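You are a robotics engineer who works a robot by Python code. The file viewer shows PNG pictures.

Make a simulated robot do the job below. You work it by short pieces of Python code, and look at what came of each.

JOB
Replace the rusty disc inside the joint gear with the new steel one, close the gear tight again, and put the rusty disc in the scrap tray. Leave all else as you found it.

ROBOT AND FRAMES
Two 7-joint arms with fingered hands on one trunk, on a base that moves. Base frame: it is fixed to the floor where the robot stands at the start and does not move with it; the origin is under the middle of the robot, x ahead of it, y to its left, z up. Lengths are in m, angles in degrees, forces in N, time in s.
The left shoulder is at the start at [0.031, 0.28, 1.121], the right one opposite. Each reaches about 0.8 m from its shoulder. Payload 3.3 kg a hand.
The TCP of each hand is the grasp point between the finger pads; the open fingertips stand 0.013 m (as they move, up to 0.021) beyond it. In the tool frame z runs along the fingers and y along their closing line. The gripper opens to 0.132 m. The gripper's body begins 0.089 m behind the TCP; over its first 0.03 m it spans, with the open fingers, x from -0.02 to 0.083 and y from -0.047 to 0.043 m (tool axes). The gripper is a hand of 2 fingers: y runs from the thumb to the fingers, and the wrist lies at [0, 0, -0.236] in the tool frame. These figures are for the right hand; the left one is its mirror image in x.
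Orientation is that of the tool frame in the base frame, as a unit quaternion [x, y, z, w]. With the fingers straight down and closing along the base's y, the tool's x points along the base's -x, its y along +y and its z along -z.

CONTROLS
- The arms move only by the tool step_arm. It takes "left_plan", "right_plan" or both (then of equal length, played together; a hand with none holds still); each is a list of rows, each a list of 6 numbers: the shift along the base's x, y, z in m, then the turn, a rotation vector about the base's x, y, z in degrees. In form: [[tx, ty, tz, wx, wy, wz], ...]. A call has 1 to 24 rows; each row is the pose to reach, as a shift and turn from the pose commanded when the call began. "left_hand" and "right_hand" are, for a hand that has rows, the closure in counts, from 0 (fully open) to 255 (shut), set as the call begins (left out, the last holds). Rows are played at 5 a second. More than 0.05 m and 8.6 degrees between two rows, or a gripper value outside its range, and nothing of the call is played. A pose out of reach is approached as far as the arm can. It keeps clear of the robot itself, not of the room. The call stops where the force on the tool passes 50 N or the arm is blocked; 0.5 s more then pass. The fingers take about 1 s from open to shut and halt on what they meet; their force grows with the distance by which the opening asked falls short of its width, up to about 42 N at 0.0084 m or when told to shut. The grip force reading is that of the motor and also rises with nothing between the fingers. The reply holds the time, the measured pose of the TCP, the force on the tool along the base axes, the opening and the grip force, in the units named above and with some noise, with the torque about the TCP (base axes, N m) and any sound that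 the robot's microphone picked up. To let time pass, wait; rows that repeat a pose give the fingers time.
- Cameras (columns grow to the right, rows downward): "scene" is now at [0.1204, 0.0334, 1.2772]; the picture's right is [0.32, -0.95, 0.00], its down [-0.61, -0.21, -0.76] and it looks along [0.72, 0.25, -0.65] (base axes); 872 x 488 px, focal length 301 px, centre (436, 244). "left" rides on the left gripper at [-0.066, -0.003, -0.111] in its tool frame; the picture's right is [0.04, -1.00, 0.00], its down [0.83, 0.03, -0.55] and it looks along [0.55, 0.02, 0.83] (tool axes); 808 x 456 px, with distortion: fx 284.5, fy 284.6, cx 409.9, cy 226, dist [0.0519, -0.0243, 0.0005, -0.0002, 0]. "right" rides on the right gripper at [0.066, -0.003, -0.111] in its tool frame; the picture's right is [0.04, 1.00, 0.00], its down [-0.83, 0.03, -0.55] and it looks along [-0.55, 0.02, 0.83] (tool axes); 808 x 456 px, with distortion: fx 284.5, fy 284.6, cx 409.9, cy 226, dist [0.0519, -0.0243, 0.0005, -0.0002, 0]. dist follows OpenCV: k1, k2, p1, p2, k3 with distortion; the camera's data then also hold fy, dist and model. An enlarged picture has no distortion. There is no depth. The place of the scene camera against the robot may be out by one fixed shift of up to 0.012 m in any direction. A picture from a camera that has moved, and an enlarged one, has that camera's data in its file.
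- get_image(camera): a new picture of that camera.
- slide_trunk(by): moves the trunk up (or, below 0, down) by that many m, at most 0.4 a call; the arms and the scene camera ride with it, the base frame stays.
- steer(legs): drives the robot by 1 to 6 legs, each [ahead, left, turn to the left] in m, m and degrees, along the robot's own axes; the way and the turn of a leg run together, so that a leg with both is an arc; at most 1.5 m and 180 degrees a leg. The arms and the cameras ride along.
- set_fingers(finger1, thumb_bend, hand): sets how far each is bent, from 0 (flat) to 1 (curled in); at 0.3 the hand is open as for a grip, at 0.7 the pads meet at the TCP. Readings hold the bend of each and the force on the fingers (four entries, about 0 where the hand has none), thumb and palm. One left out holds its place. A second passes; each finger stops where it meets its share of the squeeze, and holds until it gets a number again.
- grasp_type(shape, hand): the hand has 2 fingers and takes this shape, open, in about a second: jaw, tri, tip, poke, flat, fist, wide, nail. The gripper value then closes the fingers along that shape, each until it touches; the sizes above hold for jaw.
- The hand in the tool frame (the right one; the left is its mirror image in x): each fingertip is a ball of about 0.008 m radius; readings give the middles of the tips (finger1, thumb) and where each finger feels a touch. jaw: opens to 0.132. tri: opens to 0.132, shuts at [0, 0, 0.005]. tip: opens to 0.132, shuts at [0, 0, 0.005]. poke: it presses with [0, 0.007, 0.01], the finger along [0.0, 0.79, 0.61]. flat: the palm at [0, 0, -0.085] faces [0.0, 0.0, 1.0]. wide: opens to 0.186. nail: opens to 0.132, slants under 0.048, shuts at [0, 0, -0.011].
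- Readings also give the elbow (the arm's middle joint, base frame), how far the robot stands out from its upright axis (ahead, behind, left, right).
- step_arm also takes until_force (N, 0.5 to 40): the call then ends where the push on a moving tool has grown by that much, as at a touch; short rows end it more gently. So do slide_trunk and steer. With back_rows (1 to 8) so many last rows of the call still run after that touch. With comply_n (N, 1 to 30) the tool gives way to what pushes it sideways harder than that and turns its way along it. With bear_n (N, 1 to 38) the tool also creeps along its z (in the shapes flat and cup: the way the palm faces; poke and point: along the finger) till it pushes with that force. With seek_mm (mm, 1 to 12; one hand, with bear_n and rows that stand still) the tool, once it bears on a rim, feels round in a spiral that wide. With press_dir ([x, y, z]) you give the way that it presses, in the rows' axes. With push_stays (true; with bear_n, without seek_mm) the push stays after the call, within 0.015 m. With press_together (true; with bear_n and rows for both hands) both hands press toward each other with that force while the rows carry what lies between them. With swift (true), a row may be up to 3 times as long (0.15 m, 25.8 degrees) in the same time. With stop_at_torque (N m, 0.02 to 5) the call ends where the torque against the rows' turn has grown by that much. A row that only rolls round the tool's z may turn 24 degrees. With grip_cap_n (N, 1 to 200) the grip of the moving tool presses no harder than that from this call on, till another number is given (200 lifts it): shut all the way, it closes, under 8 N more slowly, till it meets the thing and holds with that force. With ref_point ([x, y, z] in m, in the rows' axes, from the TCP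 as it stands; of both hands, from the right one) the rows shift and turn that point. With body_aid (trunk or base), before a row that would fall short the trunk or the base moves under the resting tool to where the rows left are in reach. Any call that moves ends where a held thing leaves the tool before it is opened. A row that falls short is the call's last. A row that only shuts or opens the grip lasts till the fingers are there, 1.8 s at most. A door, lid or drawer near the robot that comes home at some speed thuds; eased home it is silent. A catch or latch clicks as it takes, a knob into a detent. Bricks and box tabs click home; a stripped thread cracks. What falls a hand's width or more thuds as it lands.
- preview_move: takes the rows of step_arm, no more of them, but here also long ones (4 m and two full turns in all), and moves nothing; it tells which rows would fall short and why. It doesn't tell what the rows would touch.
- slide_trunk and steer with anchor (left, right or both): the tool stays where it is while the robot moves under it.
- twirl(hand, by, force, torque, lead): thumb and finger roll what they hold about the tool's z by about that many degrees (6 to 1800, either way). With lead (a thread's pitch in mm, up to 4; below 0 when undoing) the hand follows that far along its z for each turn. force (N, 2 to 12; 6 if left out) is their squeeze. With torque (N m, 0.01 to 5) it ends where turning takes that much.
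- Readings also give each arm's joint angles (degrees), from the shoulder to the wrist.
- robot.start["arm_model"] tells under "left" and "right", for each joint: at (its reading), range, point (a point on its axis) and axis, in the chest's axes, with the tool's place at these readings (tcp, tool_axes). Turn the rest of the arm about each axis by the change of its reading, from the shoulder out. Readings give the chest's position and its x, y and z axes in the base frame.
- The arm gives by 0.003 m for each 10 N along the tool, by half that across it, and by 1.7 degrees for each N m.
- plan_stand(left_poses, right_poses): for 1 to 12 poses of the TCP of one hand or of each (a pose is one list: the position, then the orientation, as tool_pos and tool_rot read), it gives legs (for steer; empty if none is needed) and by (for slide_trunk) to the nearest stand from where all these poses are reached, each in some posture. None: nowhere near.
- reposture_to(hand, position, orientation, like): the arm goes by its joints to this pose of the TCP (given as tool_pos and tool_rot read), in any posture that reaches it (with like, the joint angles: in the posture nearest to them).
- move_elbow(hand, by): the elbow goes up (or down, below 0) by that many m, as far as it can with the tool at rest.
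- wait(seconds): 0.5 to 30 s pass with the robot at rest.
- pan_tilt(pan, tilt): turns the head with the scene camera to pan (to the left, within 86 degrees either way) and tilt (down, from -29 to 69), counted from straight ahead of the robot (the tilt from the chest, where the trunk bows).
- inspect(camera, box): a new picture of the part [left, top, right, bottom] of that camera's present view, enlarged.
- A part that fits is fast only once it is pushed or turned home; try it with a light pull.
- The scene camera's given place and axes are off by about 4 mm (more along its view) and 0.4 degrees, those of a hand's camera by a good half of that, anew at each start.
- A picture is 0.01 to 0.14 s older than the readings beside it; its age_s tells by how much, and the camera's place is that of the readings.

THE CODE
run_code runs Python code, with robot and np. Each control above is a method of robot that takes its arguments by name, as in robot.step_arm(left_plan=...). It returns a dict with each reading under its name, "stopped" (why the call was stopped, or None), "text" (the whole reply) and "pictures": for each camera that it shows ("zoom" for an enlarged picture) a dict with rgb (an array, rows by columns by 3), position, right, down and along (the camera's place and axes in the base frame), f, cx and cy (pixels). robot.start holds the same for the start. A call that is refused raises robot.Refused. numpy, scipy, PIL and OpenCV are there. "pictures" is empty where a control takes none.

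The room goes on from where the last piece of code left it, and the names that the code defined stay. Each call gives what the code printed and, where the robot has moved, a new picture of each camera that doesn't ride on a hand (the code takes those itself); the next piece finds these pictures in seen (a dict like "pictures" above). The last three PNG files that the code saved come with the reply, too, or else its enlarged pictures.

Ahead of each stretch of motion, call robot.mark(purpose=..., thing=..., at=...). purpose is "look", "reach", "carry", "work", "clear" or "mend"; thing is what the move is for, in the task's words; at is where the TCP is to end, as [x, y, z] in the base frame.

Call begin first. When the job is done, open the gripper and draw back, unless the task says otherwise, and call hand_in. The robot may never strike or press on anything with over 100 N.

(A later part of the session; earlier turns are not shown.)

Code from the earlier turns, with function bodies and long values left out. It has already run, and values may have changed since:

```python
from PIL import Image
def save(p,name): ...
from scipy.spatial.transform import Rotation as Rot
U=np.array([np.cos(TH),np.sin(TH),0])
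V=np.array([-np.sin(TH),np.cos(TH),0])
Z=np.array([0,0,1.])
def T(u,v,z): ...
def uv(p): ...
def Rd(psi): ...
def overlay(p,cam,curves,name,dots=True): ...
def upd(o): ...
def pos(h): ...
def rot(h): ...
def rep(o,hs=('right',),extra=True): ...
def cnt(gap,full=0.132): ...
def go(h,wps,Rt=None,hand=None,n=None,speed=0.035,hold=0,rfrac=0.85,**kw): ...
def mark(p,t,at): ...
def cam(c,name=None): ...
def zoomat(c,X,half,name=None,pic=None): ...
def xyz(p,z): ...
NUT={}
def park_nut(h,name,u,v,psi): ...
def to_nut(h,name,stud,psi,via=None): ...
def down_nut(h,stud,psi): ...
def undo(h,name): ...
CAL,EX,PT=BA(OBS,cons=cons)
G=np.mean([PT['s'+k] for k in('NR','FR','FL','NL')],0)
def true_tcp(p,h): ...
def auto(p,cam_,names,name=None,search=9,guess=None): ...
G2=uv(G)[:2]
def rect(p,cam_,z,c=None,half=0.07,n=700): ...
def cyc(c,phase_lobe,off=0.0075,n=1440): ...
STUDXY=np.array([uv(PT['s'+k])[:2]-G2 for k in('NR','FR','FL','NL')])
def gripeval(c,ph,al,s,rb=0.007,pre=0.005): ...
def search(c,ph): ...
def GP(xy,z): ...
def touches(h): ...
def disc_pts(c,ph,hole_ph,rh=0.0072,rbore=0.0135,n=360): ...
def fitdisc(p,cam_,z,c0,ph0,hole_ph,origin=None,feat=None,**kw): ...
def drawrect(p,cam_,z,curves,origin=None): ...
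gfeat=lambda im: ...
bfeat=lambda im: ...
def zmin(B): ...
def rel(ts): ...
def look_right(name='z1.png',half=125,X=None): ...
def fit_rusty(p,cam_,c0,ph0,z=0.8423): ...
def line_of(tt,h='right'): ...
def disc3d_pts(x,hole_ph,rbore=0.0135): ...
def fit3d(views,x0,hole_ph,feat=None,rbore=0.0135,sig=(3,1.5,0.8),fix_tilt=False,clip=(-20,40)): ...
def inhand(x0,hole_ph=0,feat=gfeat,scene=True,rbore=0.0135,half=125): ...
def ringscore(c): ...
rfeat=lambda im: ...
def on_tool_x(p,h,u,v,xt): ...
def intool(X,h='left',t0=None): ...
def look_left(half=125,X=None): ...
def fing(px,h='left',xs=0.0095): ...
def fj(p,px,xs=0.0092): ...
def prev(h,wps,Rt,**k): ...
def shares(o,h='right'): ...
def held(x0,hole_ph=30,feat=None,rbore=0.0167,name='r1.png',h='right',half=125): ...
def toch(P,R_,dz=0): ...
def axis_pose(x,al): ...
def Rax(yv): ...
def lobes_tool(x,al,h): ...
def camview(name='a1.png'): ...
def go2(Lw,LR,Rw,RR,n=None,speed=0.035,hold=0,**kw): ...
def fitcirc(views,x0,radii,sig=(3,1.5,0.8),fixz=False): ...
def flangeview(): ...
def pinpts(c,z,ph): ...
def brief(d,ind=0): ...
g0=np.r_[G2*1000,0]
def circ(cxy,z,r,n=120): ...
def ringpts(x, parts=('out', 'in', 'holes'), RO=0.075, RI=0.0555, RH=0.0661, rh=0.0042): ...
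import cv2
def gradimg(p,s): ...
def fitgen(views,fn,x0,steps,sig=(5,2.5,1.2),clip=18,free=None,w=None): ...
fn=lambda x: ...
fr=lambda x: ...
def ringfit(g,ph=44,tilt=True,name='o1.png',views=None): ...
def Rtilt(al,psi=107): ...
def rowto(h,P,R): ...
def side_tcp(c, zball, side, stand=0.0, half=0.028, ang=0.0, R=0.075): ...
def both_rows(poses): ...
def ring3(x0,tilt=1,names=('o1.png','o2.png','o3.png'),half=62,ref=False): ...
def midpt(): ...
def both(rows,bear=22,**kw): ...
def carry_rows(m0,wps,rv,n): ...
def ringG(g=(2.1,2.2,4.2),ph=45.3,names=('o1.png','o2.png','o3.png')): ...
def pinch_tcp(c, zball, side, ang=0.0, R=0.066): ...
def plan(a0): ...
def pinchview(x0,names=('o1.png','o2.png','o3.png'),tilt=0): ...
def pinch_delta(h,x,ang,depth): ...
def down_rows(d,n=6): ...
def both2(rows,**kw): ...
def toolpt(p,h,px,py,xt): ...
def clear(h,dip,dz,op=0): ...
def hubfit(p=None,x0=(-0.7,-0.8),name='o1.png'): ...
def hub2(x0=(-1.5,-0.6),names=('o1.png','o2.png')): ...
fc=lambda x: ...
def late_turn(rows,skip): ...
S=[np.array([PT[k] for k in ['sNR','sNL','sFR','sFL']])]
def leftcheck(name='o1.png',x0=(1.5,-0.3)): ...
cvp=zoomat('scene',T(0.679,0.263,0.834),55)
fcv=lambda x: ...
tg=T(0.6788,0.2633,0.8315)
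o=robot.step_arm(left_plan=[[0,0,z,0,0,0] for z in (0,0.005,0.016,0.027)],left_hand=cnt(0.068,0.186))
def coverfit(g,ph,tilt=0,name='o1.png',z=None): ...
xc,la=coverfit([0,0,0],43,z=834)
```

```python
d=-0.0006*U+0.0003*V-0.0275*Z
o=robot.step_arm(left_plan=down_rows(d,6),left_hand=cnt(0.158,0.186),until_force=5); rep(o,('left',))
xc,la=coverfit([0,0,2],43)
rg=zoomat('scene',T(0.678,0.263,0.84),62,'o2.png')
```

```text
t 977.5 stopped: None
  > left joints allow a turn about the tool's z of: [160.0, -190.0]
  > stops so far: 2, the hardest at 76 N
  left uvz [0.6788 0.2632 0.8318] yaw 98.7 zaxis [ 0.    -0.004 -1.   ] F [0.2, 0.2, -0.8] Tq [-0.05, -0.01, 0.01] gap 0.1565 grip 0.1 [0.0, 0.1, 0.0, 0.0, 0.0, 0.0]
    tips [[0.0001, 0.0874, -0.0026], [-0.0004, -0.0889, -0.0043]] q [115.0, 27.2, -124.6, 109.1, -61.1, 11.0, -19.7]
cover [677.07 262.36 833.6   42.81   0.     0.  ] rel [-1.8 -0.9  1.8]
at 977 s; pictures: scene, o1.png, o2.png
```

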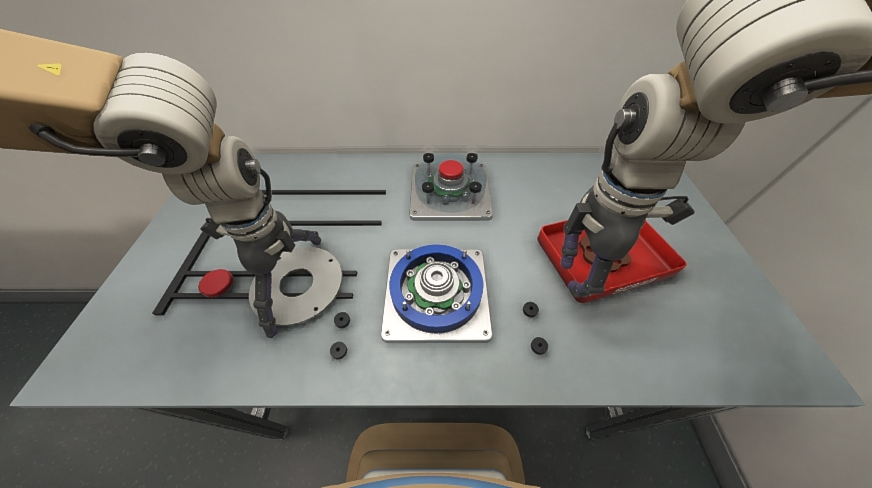

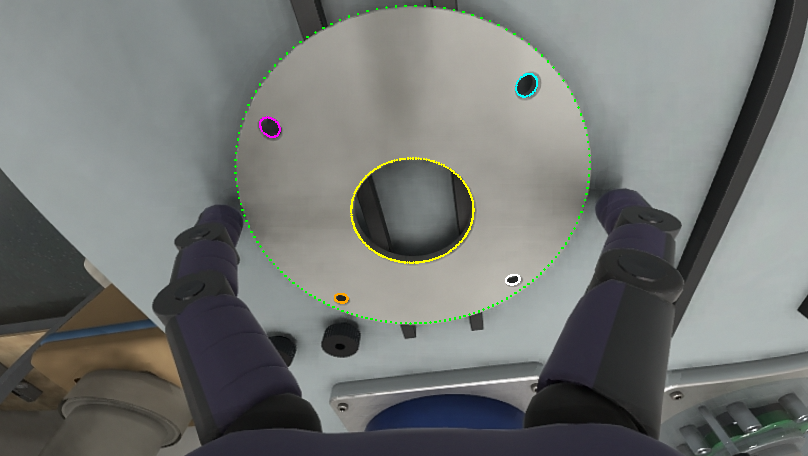

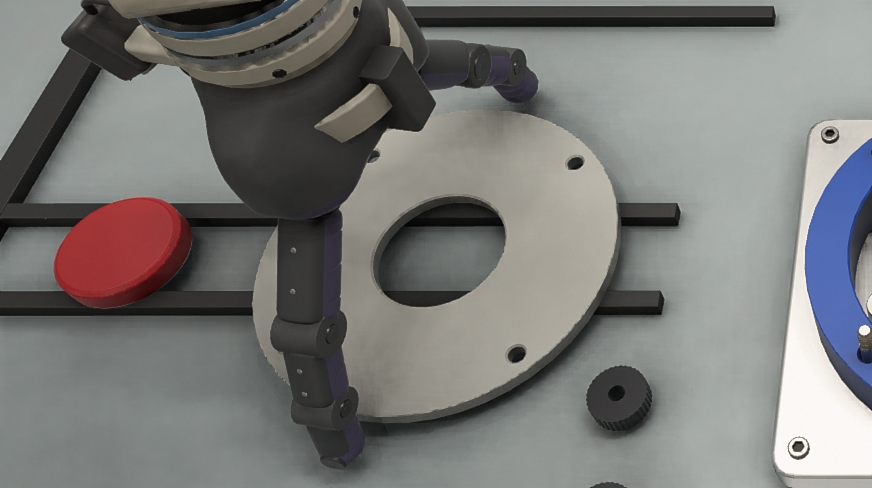

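```python
d=-0.001*U-0.0005*V-0.0024*Z
o=robot.step_arm(left_plan=[[*d,0,0,0]]*2); rep(o,('left',))
o=robot.step_arm(left_plan=[[0]*6]*5,left_hand=cnt(0.132,0.186),grip_cap_n=13); rep(o,('left',))
xc,la=coverfit([0,0,4],43)
rg=zoomat('scene',T(0.678,0.263,0.84),62,'o2.png')
```

```text
t 977.9 stopped: None
  > left joints allow a turn about the tool's z of: [160.0, -190.0]
  > stops so far: 2, the hardest at 76 N
  left uvz [0.6776 0.2626 0.8287] yaw 98.7 zaxis [ 0.    -0.004 -1.   ] F [-0.6, 0.3, 0.5] Tq [-0.03, 0.03, 0.0] gap 0.1565 grip 0.2 [0.0, 0.1, 0.0, 0.1, 0.1, 0.0]
    tips [[0.0001, 0.0874, -0.0026], [-0.0004, -0.0889, -0.0043]] q [114.6, 27.1, -124.6, 109.2, -61.0, 10.7, -19.5]
t 979.5 stopped: None
  > left_mean force: [-0.25, -0.02, 1.33]
  > left_touch: [[0.0, 0.0735, -0.0043], [0.0005, -0.0745, -0.0047]]
  > right_mean force: [0.12, 0.07, -0.05]
  > left joints allow a turn about the tool's z of: [160.0, -190.0]
  > stops so far: 2, the hardest at 76 N
  left uvz [0.6785 0.2625 0.8306] yaw 98.7 zaxis [-0.002 -0.004 -1.   ] F [-0.9, -0.2, 2.3] Tq [-0.02, 0.1, 0.0] gap 0.1468 grip 12.3 [12.7, 0.1, 0.0, 0.0, 12.0, 0.1]
    tips [[-0.0003, 0.0807, 0.0012], [-0.0002, -0.0811, 0.0009]] q [114.7, 27.1, -124.6, 109.2, -61.0, 10.8, -19.6]
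cover [678.19 262.95 833.19  42.91   0.     0.  ] rel [-0.3  0.5  2.6]
at 980 s; pictures: scene, o1.png, o2.png
```

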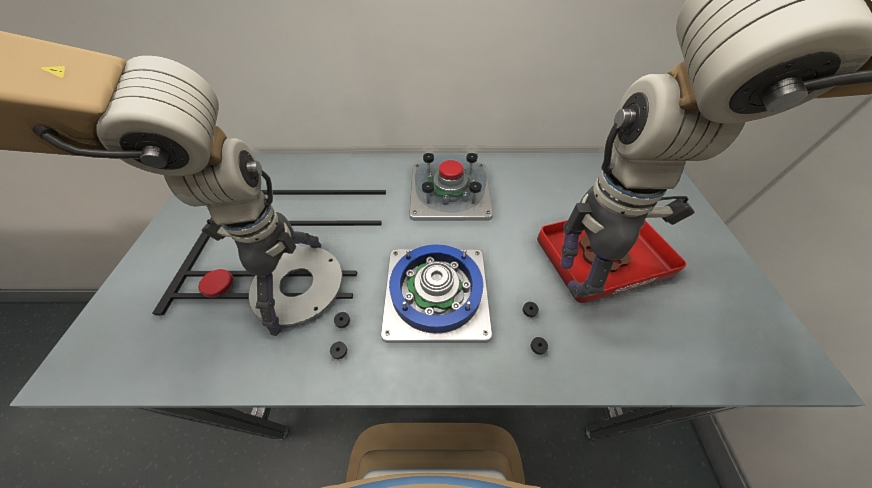

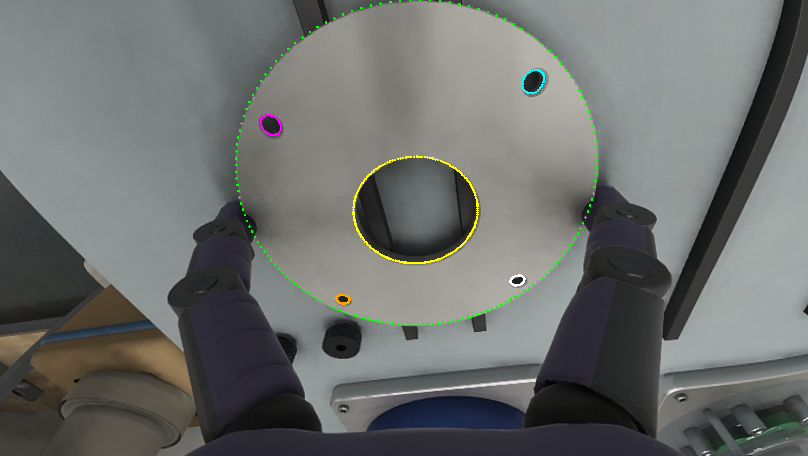

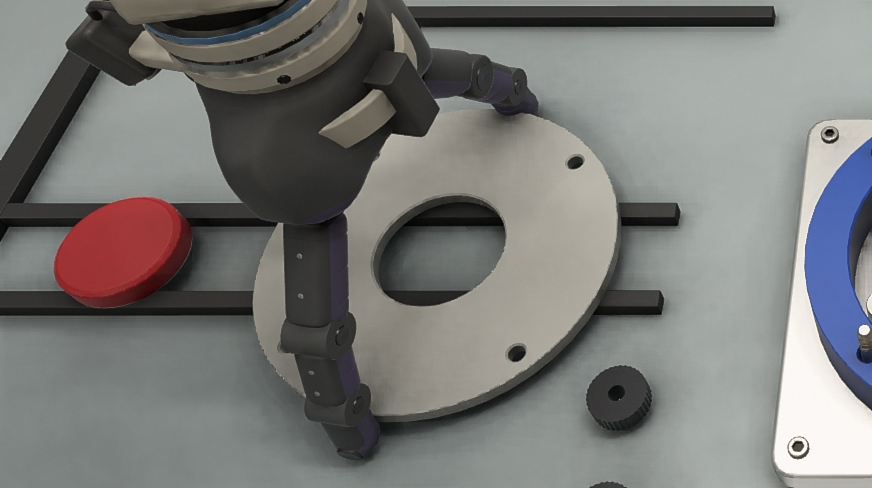

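```python
mark('carry','cover',GP((0,0),0.866))
o=robot.step_arm(left_plan=[[0,0,z,0,0,0] for z in (0.001,0.002,0.003,0.0045,0.006,0.008,0.008,0.008)]); rep(o,('left',))
xc,la=coverfit([0,0,2],43,tilt=1)
```

```text
t 981.5 stopped: None
  > left_mean force: [-0.27, -0.09, -2.86]
  > left_touch: [[-0.001, 0.074, -0.0041], [0.0013, -0.0757, -0.0051]]
  > right_mean force: [0.09, 0.01, -0.15]
  > left joints allow a turn about the tool's z of: [160.0, -190.0]
  > stops so far: 2, the hardest at 76 N
  left uvz [0.6786 0.2639 0.8374] yaw 98.7 zaxis [ 0.    -0.004 -1.   ] F [-0.5, -0.2, -4.1] Tq [0.01, -0.04, -0.01] gap 0.146 grip 13.1 [12.5, 0.0, 0.0, 0.0, 12.6, 0.0]
    tips [[0.0006, 0.0799, 0.0011], [-0.0002, -0.0811, 0.0009]] q [115.7, 27.3, -124.1, 109.6, -61.7, 11.6, -19.4]
cover [677.63 262.63 840.9   42.88  -0.04  -0.58] rel [-1.  -1.3  3.5]
at 982 s; pictures: scene, o1.png
```

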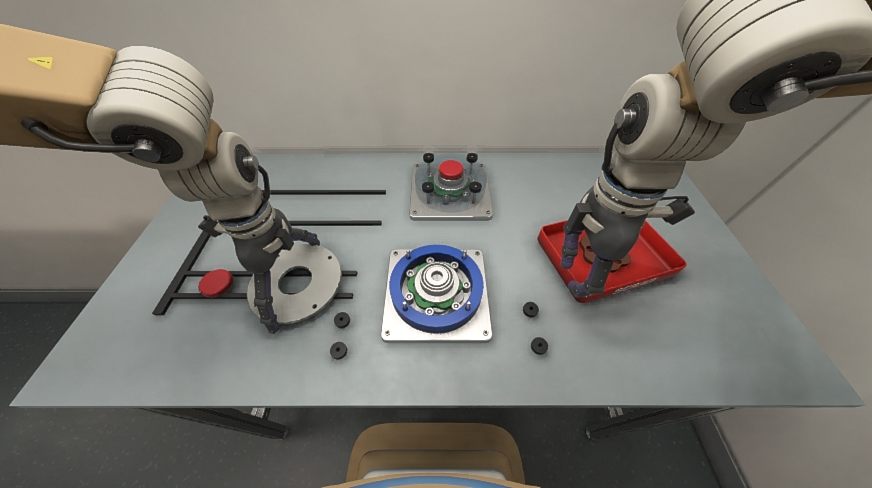

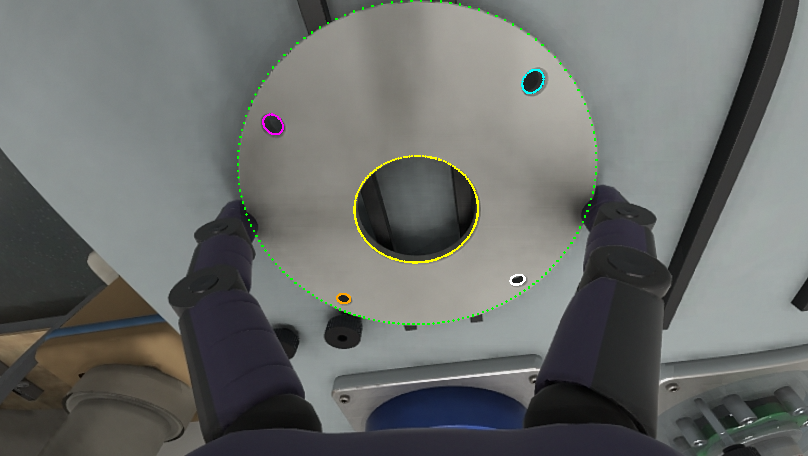

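```python
Rt=Rot.from_rotvec(np.radians(2.4*Z+0.3*U))*rot('left')
go('left',[T(0.678,0.252,0.864),T(0.675,0.19,0.891),T(0.671,0.10,0.896),T(0.6675,0.0270,0.889)],Rt,n=20)
def coverG(g=(-1,-1,3.3),names=('o1.png','o2.png','o3.png')):
    t=uv(pos('left'))*1000
    la=cam('left'); rg=zoomat('scene',xyz(G,0.875),58); r=zoomat('right',xyz(G,0.875),58)
    x=fitgen([(la,'left')],fcv,[*(t+g),45.3,0,0],[2,2,2,1,1,1],sig=(4,2,1)); print('left',(x-np.r_[G2*1000,0,0,0,0]).round(2),'rel',(x[:3]-t).round(1))
    x2=fitgen([(rg,'scene'),(r,'right')],fcv,x,[2,2,2,1,1,1],sig=(4,2,1)); print('scene+right',(x2-np.r_[G2*1000,0,0,0,0]).round(2))
    for p_,c_,n_,xx in zip((la,rg,r),('left','scene','right'),names,(x,x2,x2)):
        if n_: overlay(p_,c_,fcv(xx)+S,n_)
    return x,x2,la,rg,r
x,x2,la,rg,r=coverG()
```

```text
t 986.6 stopped: None
  > left_touch: [[-0.0006, 0.074, -0.0041], [-0.0001, -0.0747, -0.0038]]
  > left joints allow a turn about the tool's z of: [10.0, -180.0]
  > stops so far: 2, the hardest at 76 N
  left uvz [0.6661 0.0268 0.8882] yaw 100.8 zaxis [ 0.004  0.005 -1.   ] F [-0.3, -0.3, -3.7] Tq [-0.03, 0.0, -0.03] gap 0.1459 grip 13.1 [12.8, 0.1, 0.0, 0.1, 12.9, 0.0]
    tips [[0.0006, 0.0799, 0.0011], [-0.0002, -0.0811, 0.0009]] q [117.8, -13.9, -112.4, 80.6, -65.8, 28.3, -0.7]
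left [  1.26   0.95 890.2   44.91   0.02  -0.63] rel [1.5 0.3 2. ]
scene+right [ -0.42   0.2  892.27  45.15   0.33   0.02]
at 987 s; pictures: scene, o1.png, o2.png, o3.png
```

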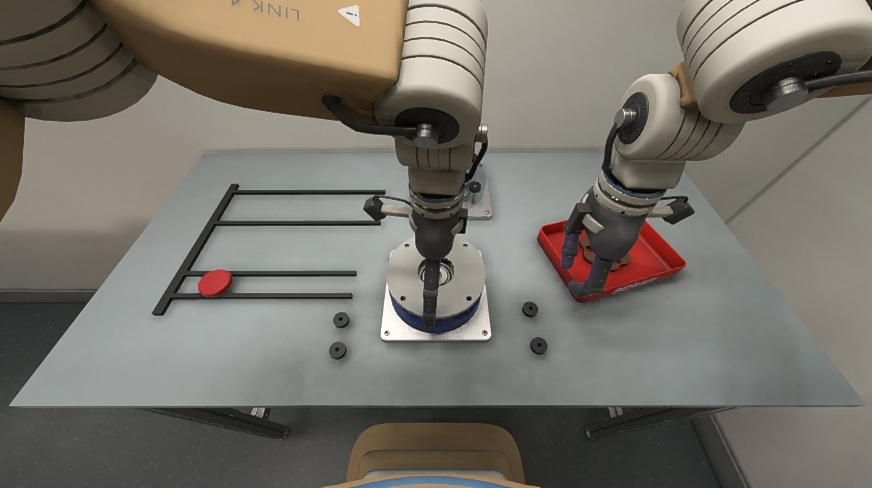

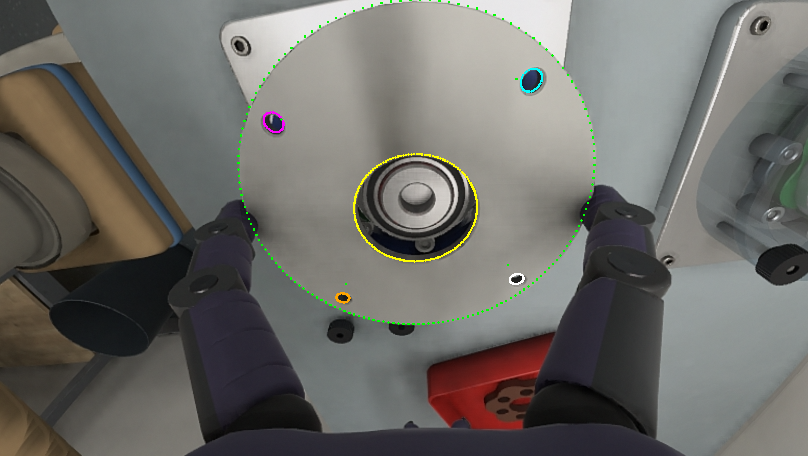

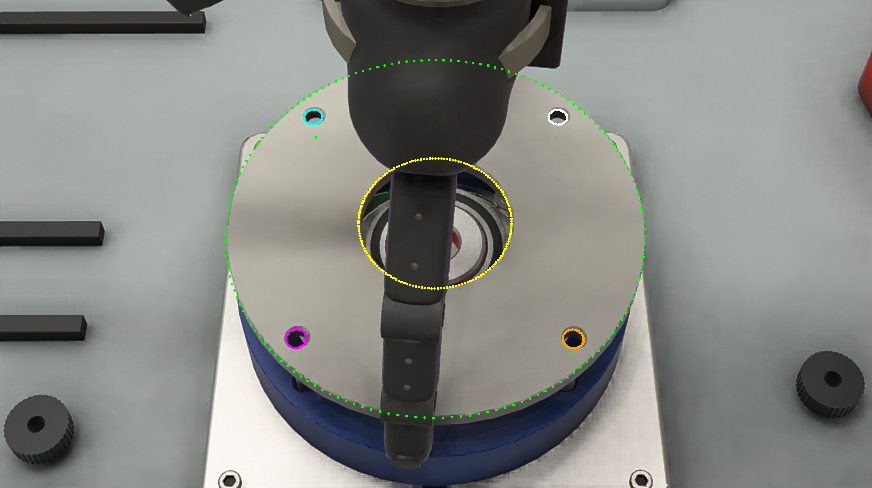

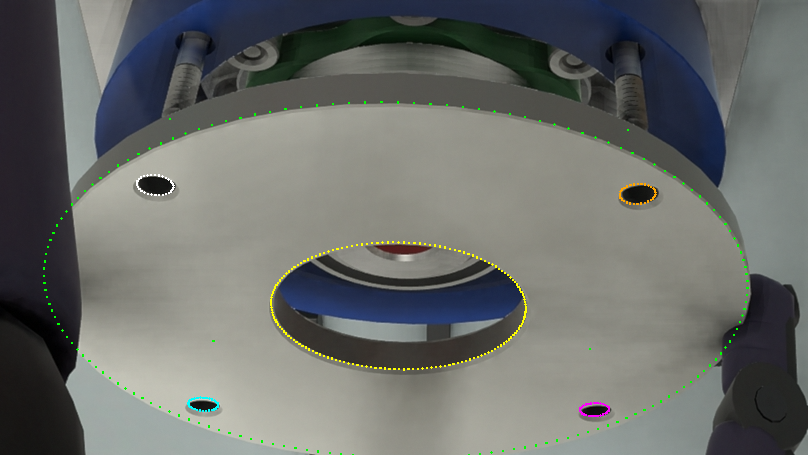

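```python
n=14
rows=[[*((-0.0004*V)*min(1,i/2)-0.0235*Z*i/n),0,0,0] for i in range(1,n+1)]
o=robot.step_arm(left_plan=rows,until_force=3.5); rep(o,('left',))
x,x2,la,rg,r=coverG(g=(0.5,0,3))
```

```text
t 989.9 stopped: None
  > left_touch: [[0.0001, 0.0749, -0.0037], [0.0005, -0.0742, -0.0041]]
  > left joints allow a turn about the tool's z of: [10.0, -180.0]
  > stops so far: 2, the hardest at 76 N
  left uvz [0.6665 0.0255 0.8639] yaw 100.9 zaxis [ 0.004  0.008 -1.   ] F [-0.9, 0.5, -2.2] Tq [0.02, -0.03, 0.06] gap 0.1454 grip 12.9 [12.9, 0.1, 0.0, 0.0, 12.9, 0.0]
    tips [[-0.0003, 0.081, 0.0012], [-0.0001, -0.0796, 0.0009]] q [114.7, -14.6, -113.9, 80.0, -64.5, 25.7, -0.5]
left [  0.26   0.08 867.29  45.3    0.39  -1.41] rel [0.1 0.8 3.4]
scene+right [ -0.84  -0.26 869.24  45.2    0.19  -0.36]
at 990 s; pictures: scene, o1.png, o2.png, o3.png
```

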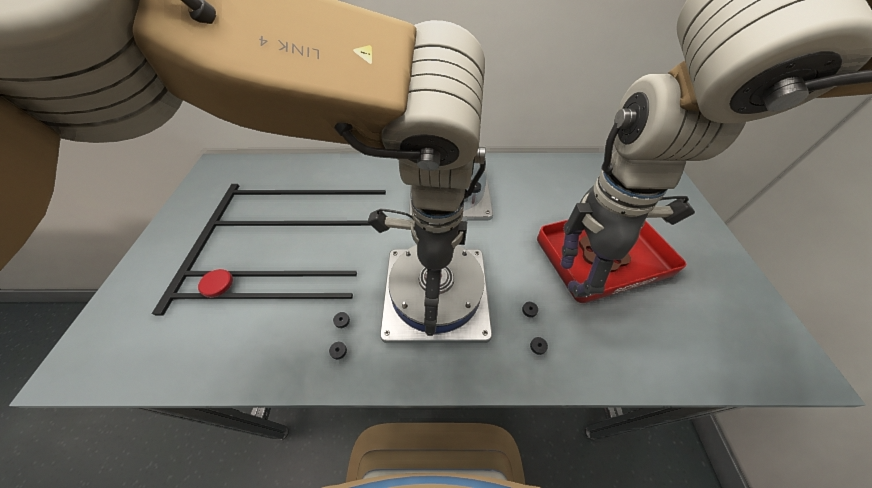

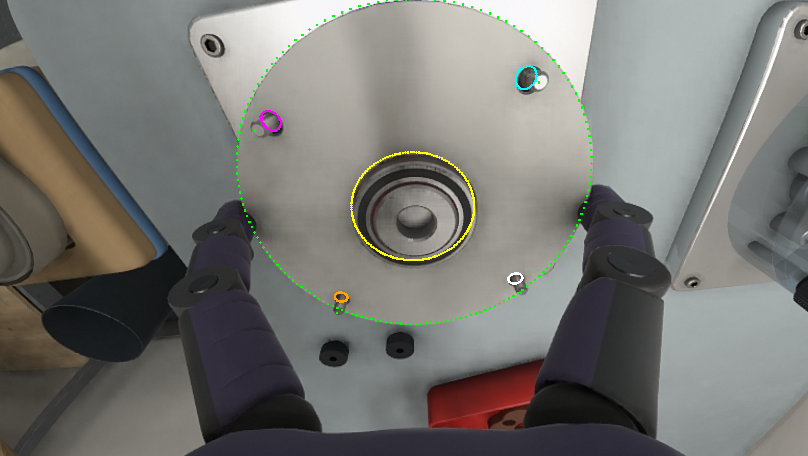

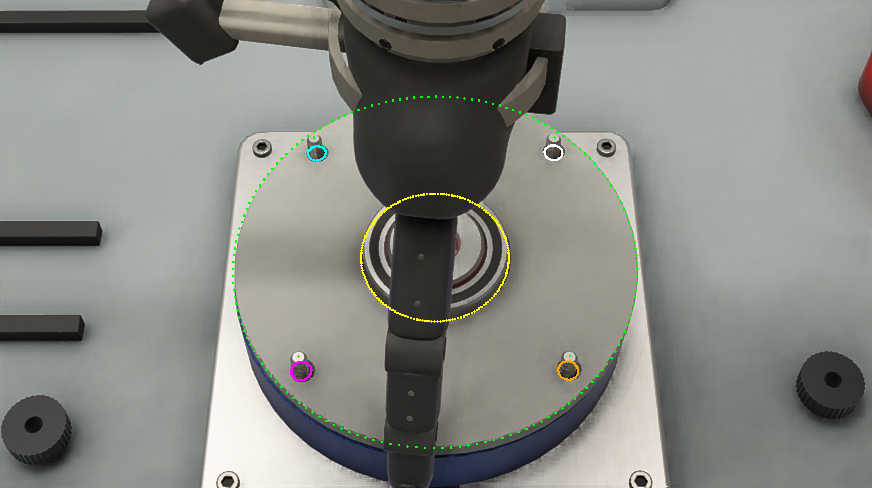

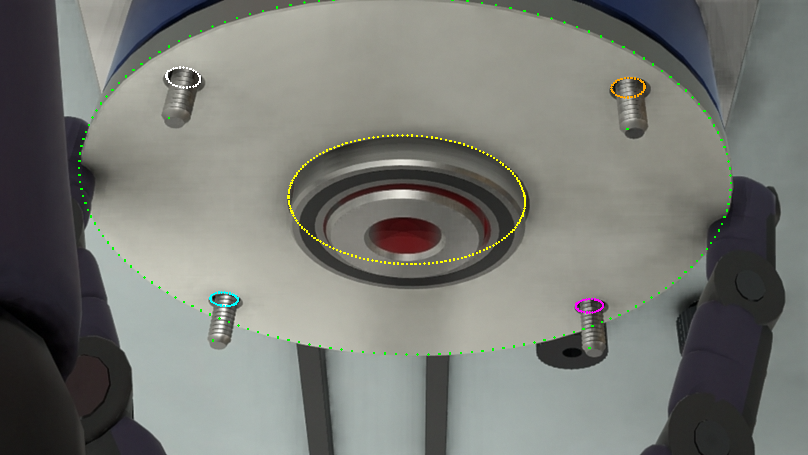

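```python
o=robot.step_arm(left_plan=[[0,0,-0.001*i,0,0,0] for i in range(1,5)],until_force=5); rep(o,('left',))
mark('clear','cover',pos('left')+0.04*Z)
o=robot.step_arm(left_plan=[[0]*6]+[[0,0,z,0,0,0] for z in (0.002,0.012,0.028,0.040,0.044)],left_hand=cnt(0.166,0.186)); rep(o,('left',))
rg=zoomat('scene',xyz(G,0.868),58); r=zoomat('right',xyz(G,0.860),62)
x2=fitgen([(rg,'scene'),(r,'right')],fcv,[*(G2*1000),867,45.3,0,0],[2,2,2,1,1,1],sig=(4,2,1)); print((x2-np.r_[G2*1000,0,0,0,0]).round(2))
overlay(rg,'scene',fcv(x2),'o1.png'); save(r,'o2.png')
nz=zoomat('scene',T(0.60,0.025,0.83),135,'o3.png')
```

```text
t 991.6 stopped: stopped in row 4 (left hand): the force on the tool changed by as much as was asked; the commanded pose now lies on the row's line, as far along as the tool got
  > left_touch: [[0.0002, 0.0765, -0.0029], [0.0, -0.0729, -0.0022]]
  > left joints allow a turn about the tool's z of: [10.0, -180.0]
  > stops so far: 2, the hardest at 76 N
  > stopped in row 4 (left hand): the force on the tool changed by as much as was asked; the commanded pose now lies on the row's line, as far along as the tool got
  left uvz [0.6671 0.0249 0.8638] yaw 100.7 zaxis [ 0.     0.007 -1.   ] F [0.2, 0.0, 0.9] Tq [0.0, 0.03, -0.01] gap 0.141 grip 13.1 [10.6, 0.0, 0.0, 0.1, 10.7, 0.1]
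    tips [[0.0002, 0.0793, 0.0017], [-0.0002, -0.0762, 0.0021]] q [114.5, -14.8, -114.2, 79.5, -64.5, 25.9, -0.8]
t 994.1 stopped: None
  > left joints allow a turn about the tool's z of: [10.0, -180.0]
  > stops so far: 2, the hardest at 76 N
  left uvz [0.6669 0.0241 0.9058] yaw 100.7 zaxis [ 0.     0.007 -1.   ] F [0.3, 0.1, 0.1] Tq [0.01, 0.02, -0.01] gap 0.1664 grip 0.2 [0.0, 0.0, 0.1, 0.0, 0.1, 0.1]
    tips [[-0.0005, 0.0907, -0.0061], [-0.0003, -0.0923, -0.0074]] q [119.9, -14.0, -111.1, 79.3, -67.5, 30.8, -1.9]
[ -0.76  -0.09 866.82  45.65  -0.08   0.23]
at 994 s; pictures: scene, o1.png, o2.png, o3.png
```

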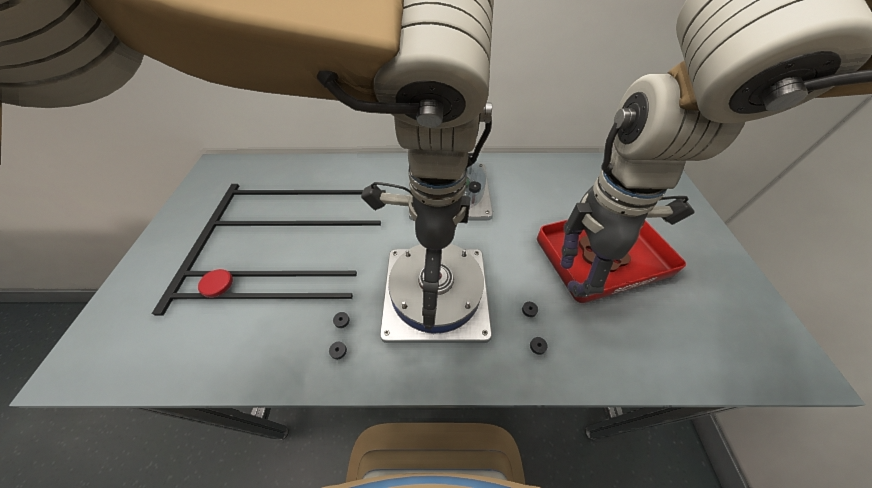

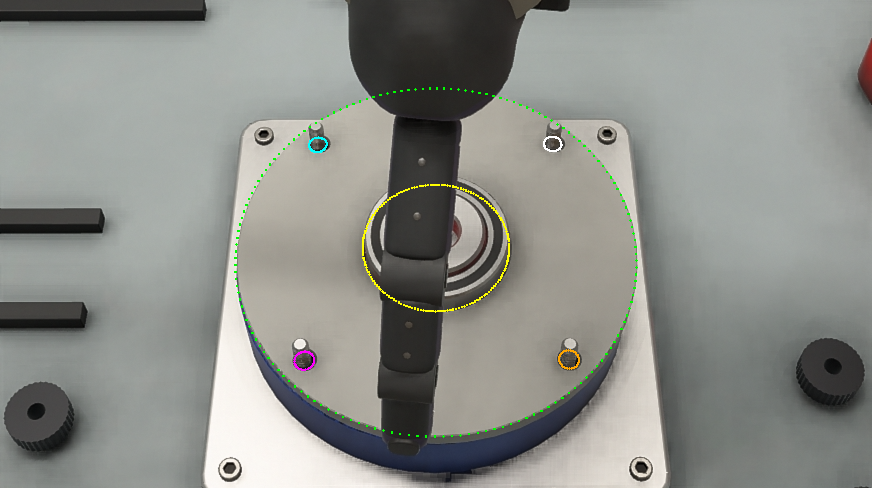

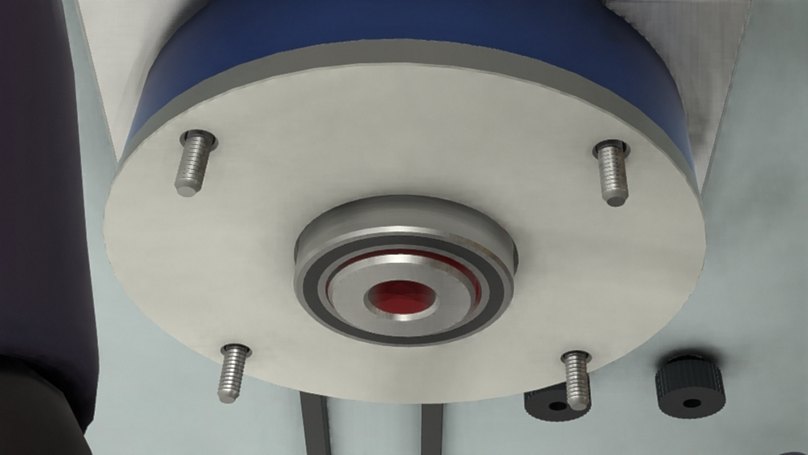

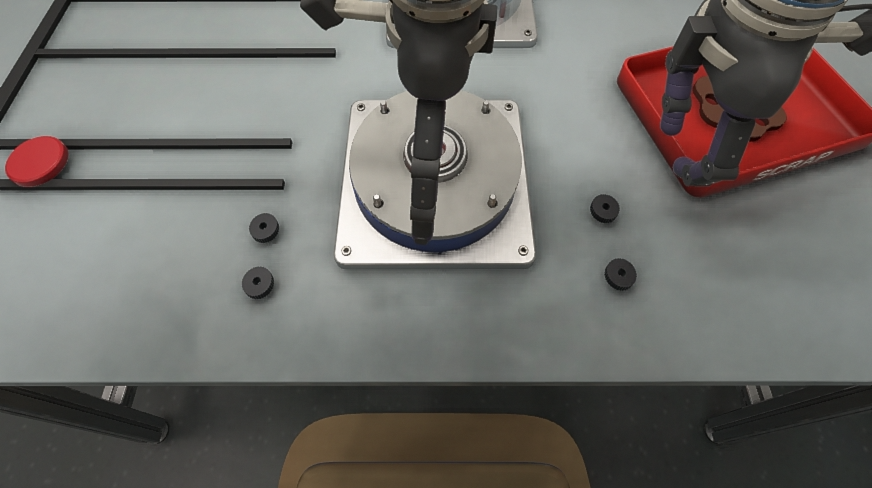

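```python
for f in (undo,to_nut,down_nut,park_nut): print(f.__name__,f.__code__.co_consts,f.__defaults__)
print(STUDXY)
NUTUV={'near right':(0.5749,-0.1263),'far right':(0.6327,-0.1242),'near left':(0.5658,0.170),'far left':(0.6135,0.1717)}
def nutpts(x,parts=('top','hole')):
    c=np.array(x[:3])/1000; t=np.linspace(0,2*np.pi,60,endpoint=False); out=[]
    for r_ in (x[3]/1000,x[4]/1000):
        out.append(np.outer(c[0]+r_*np.cos(t),U)+np.outer(c[1]+r_*np.sin(t),V)+c[2]*Z)
    return out
ims=[]
for nm,(u_,v_) in NUTUV.items():
    X=T(u_,v_,0.83)
    vs=[(zoomat('scene',X,14),'scene')]
    vs.append((zoomat('right',X,40 if 'right' in nm else 14),'right'))
    ims+= [cv2.resize(np.asarray(p_['rgb']),(436,244)) for p_,_ in vs]
    NUT[nm]['views']=vs
Image.fromarray(np.vstack([np.hstack(ims[i:i+2]) for i in range(0,8,2)]).astype(np.uint8)).save('o1.png')
```

```text
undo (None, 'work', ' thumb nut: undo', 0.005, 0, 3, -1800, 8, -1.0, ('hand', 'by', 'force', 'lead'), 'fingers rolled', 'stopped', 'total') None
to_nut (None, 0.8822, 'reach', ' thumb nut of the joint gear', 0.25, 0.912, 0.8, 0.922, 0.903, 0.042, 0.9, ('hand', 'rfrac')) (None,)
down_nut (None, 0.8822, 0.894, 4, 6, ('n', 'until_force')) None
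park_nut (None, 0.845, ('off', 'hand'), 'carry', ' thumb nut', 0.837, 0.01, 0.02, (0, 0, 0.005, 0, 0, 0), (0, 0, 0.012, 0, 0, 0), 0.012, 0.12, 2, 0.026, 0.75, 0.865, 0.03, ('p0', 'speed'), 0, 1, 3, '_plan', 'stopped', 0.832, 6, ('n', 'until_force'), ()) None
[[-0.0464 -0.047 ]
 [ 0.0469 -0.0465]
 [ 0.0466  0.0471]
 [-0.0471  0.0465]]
at 994 s; pictures: o1.png
```

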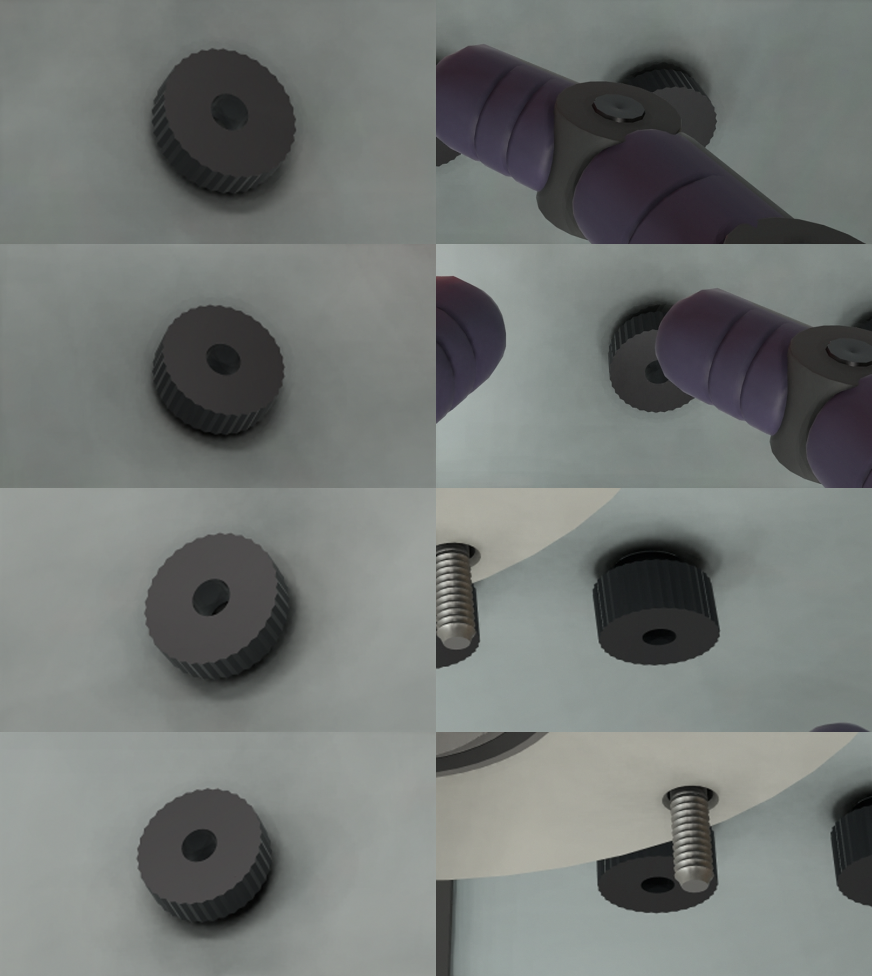

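```python
fnut=lambda x: nutpts([*x[:3],11.9,3.05])
vs=NUT['near left']['views']
xn=fitgen(vs,fnut,[565.8,170,835],[1.5,1.5,1.5],sig=(12,6,3),clip=6); print(xn.round(2))
ims=[]
for nm,(u_,v_) in NUTUV.items():
    vs=NUT[nm]['views']
    x_=fitgen(vs[:1],fnut,[u_*1000,v_*1000,xn[2]],[1.5,1.5,0],sig=(16,8,4),clip=6); print(nm,x_.round(1)); NUT[nm]['c']=x_
    for p_,c_ in vs:
        overlay(p_,c_,fnut(x_),'tmp.png'); ims.append(cv2.resize(np.asarray(Image.open('tmp.png').convert('RGB')),(436,244)))
Image.fromarray(np.vstack([np.hstack(ims[i:i+2]) for i in range(0,8,2)]).astype(np.uint8)).save('o1.png')
# stud tip height from the side view
r=zoomat('right',PT['sNR'],20,'o2.png')
overlay(r,'right',[circ(STUDXY[0],z,0.003,24) for z in (0.8668,0.8787,0.881)],'o2.png')
```

```text
[565.96 170.07 835.02]
near right [ 574.4 -126.4  835. ]
far right [ 632.7 -124.4  835. ]
near left [566.  170.1 835. ]
far left [613.2 174.3 835. ]
at 994 s; pictures: tmp.png, o1.png, o2.png
```

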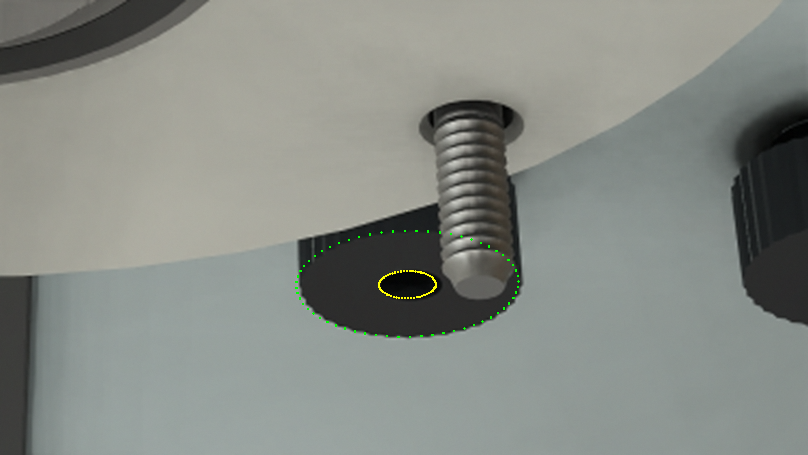

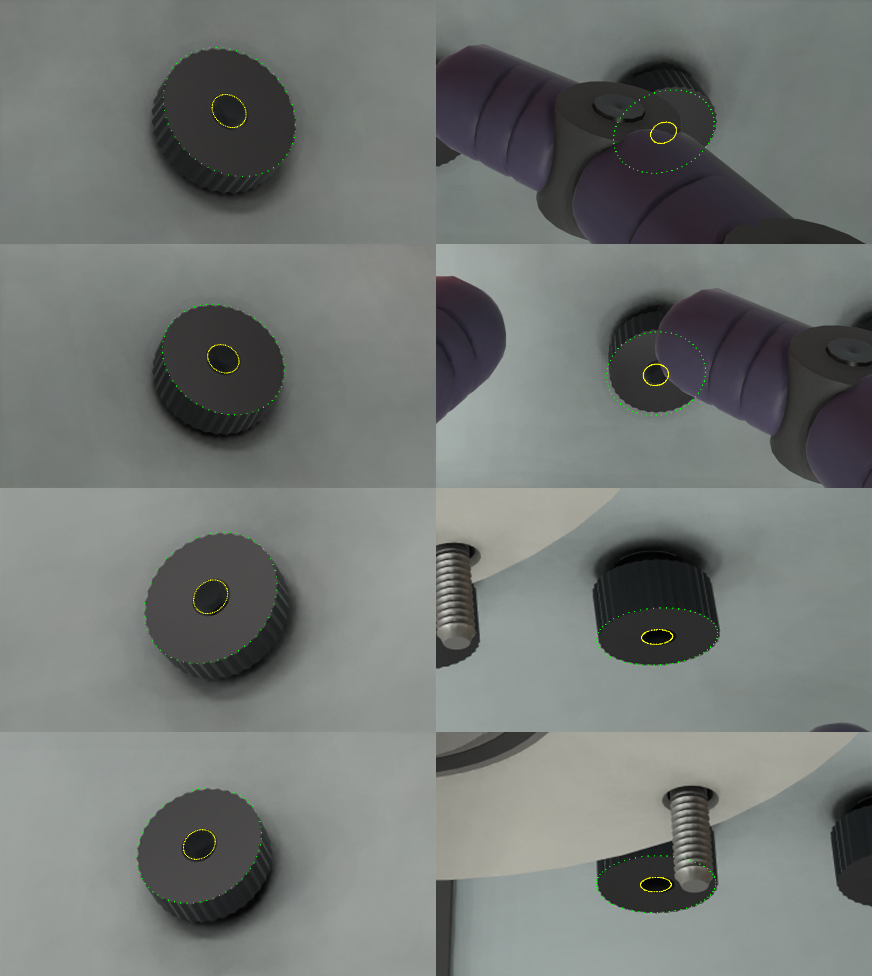

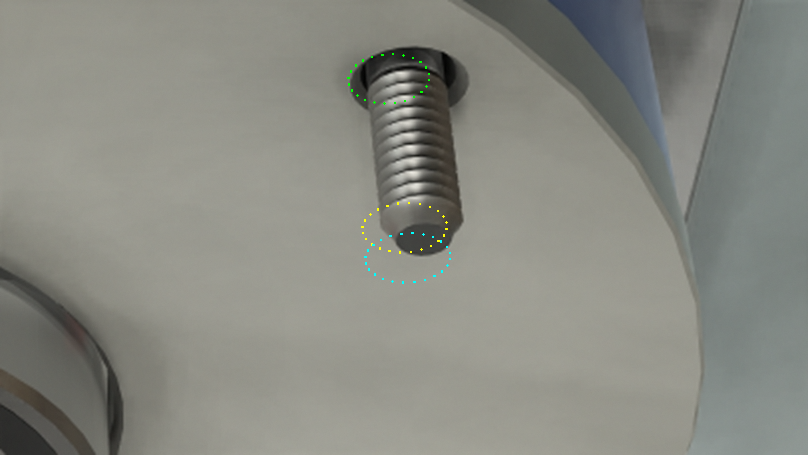

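```python
la=zoomat('left',xyz(G,0.872),170)
auto(la,'left',['sNR','sFR','sNL','sFL'],search=12)
xh,cv2_=fitcirc([(la,'left')],g0+[0.5,-0.3,878.5],[(0.0165,0),(0.009,0)],fixz=True); print('hub',(xh-g0).round(2))
overlay(la,'left',list(cv2_)+S,'o2.png')
c=NUT['near left']['c']/1000
mark('reach','near left thumb nut',T(c[0],c[1],0.8358))
o=robot.grasp_type(shape='tip',hand='left'); upd(o)
Rt=Rd(150)
wps=[T(0.64,0.08,0.91),T(0.58,0.155,0.89),T(c[0],c[1],0.858)]
prev('left',wps,Rt)
go('left',wps,Rt,hand=cnt(0.040))
def nutfit(h,x0,name='o1.png',fz=1.5):
    p_=zoomat(h,T(*(np.array(x0)/1000)),60)
    x=fitgen([(p_,h)],fnut,x0,[1.5,1.5,fz],sig=(10,5,2.5),clip=6)
    t=uv(pos(h))*1000; print('nut',x.round(2),'rel',(x-t).round(2))
    if name: overlay(p_,h,fnut(x),name)
    return x
xn=nutfit('left',NUT['near left']['c'])
xn=nutfit('left',NUT['near left']['c']-[0,0,1],fz=0)
```

```text
refine left [0.3 0.8 4.5] [-0.19  0.01 -0.02] res 4.8
{'sNR': 5.3, 'sNL': 3.0, 'sFL': 1.7}
hub [  0.33  -1.67 878.5 ]
every row is in reach
left fingertips at the last pose, as now bent (base frame): [[0.454, 0.264, 0.854], [0.528, 0.394, 0.855]]
t 998.4 stopped: None
  > left joints allow a turn about the tool's z of: [240.0, -100.0]
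  > stops so far: 2, the hardest at 76 N
  left uvz [0.5666 0.1704 0.8596] yaw 150.2 zaxis [-0.003 -0.001 -1.   ] F [0.1, -0.7, -0.1] Tq [-0.03, 0.0, -0.01] gap 0.0391 grip 0.0 [0.0, 0.1, 0.0, 0.1, 0.0, 0.1]
    tips [[0.0002, 0.0282, 0.0057], [-0.0002, -0.0279, 0.0048]] q [112.9, 15.3, -105.4, 131.7, -69.7, 8.2, 68.2]
nut [566.89 171.25 833.9 ] rel [  0.32   0.85 -25.7 ]
nut [566.9  171.26 834.02] rel [  0.32   0.87 -25.58]
at 998 s; pictures: scene, o2.png, o1.png
```

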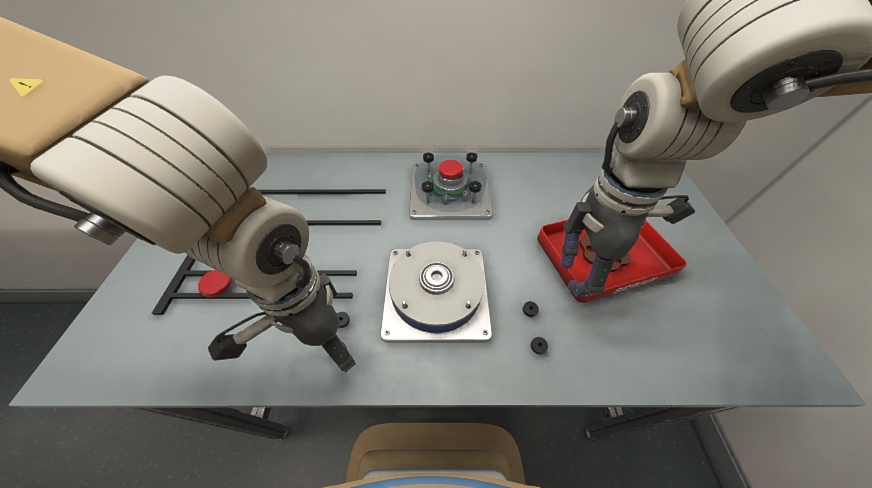

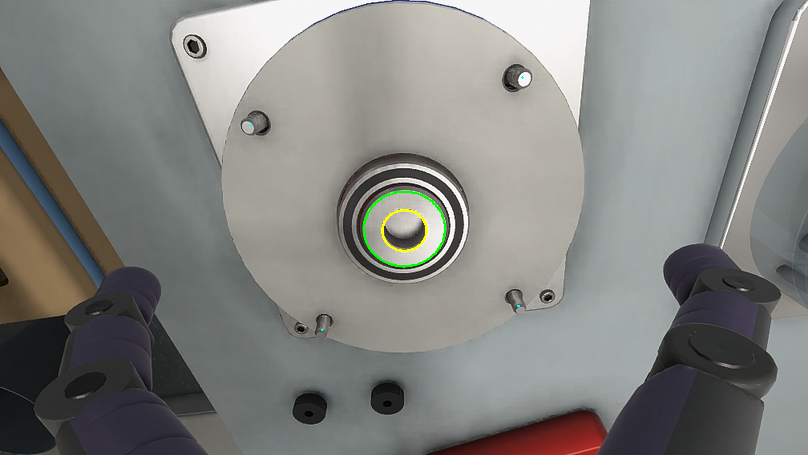

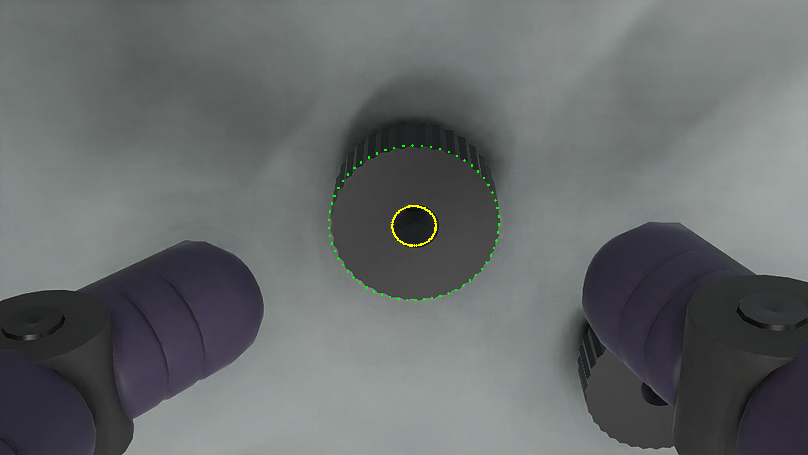

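```python
def pick_nut(h,xn,name):
    t=uv(pos(h))*1000
    d=T(*((xn-t+[0,0,0.7])/1000))
    o=robot.step_arm(**{h+'_plan':down_rows(d,6),h+'_hand':cnt(0.034)},until_force=5); rep(o,(h,))
    x=nutfit(h,xn,name=None)
    rel=x-uv(pos(h))*1000
    ex=abs(np.dot(T(*(rel/1000)),rot(h).apply([1,0,0])))
    print('across',round(ex*1000,2))
    if ex>0.0017 or rel[2]<-2.5:
        print('NOT CLOSED'); return x
    o=robot.step_arm(**{h+'_plan':[[0]*6]*2,h+'_hand':cnt(0.008)},grip_cap_n=12); rep(o,(h,))
    return nutfit(h,x)
xn=pick_nut('left',xn,'near left')
```

```text
t 1000.0 stopped: None
  > left_touch: [[-0.0002, 0.0243, 0.0159], -]
  > left joints allow a turn about the tool's z of: [240.0, -100.0]
  > stops so far: 2, the hardest at 76 N
  left uvz [0.5669 0.172  0.8343] yaw 150.2 zaxis [-0.003 -0.001 -1.   ] F [-0.3, 0.5, 1.8] Tq [-0.03, 0.08, -0.01] gap 0.0341 grip 0.2 [1.8, 0.0, 0.0, 0.0, 0.0, 0.0]
    tips [[0.0002, 0.0251, 0.0053], [0.0005, -0.0258, 0.0054]] q [109.4, 14.3, -109.2, 130.6, -68.1, 2.9, 67.0]
nut [567.18 170.68 833.66] rel [ 0.33 -1.3  -0.64]
across 1.17
t 1001.1 stopped: None
  > left_mean force: [-0.28, -0.24, 1.45]
  > left_touch: [[0.0007, 0.0111, 0.0045], [0.0022, -0.0119, 0.0044]]
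  > right_mean force: [0.09, -0.28, 0.14]
  > left joints allow a turn about the tool's z of: [240.0, -100.0]
  > stops so far: 2, the hardest at 76 N
  left uvz [0.567  0.172  0.8339] yaw 150.2 zaxis [-0.003 -0.001 -1.   ] F [0.1, -0.3, 0.1] Tq [0.03, 0.0, 0.01] gap 0.0207 grip 5.3 [4.4, 0.0, 0.2, 0.0, 4.5, 0.0]
    tips [[0.0002, 0.0183, 0.0049], [-0.0002, -0.0182, 0.0033]] q [109.4, 14.3, -109.3, 130.5, -68.1, 2.9, 67.0]
nut [569.04 170.44 832.22] rel [ 2.07 -1.61 -1.68]
at 1001 s; pictures: scene, o1.png
```

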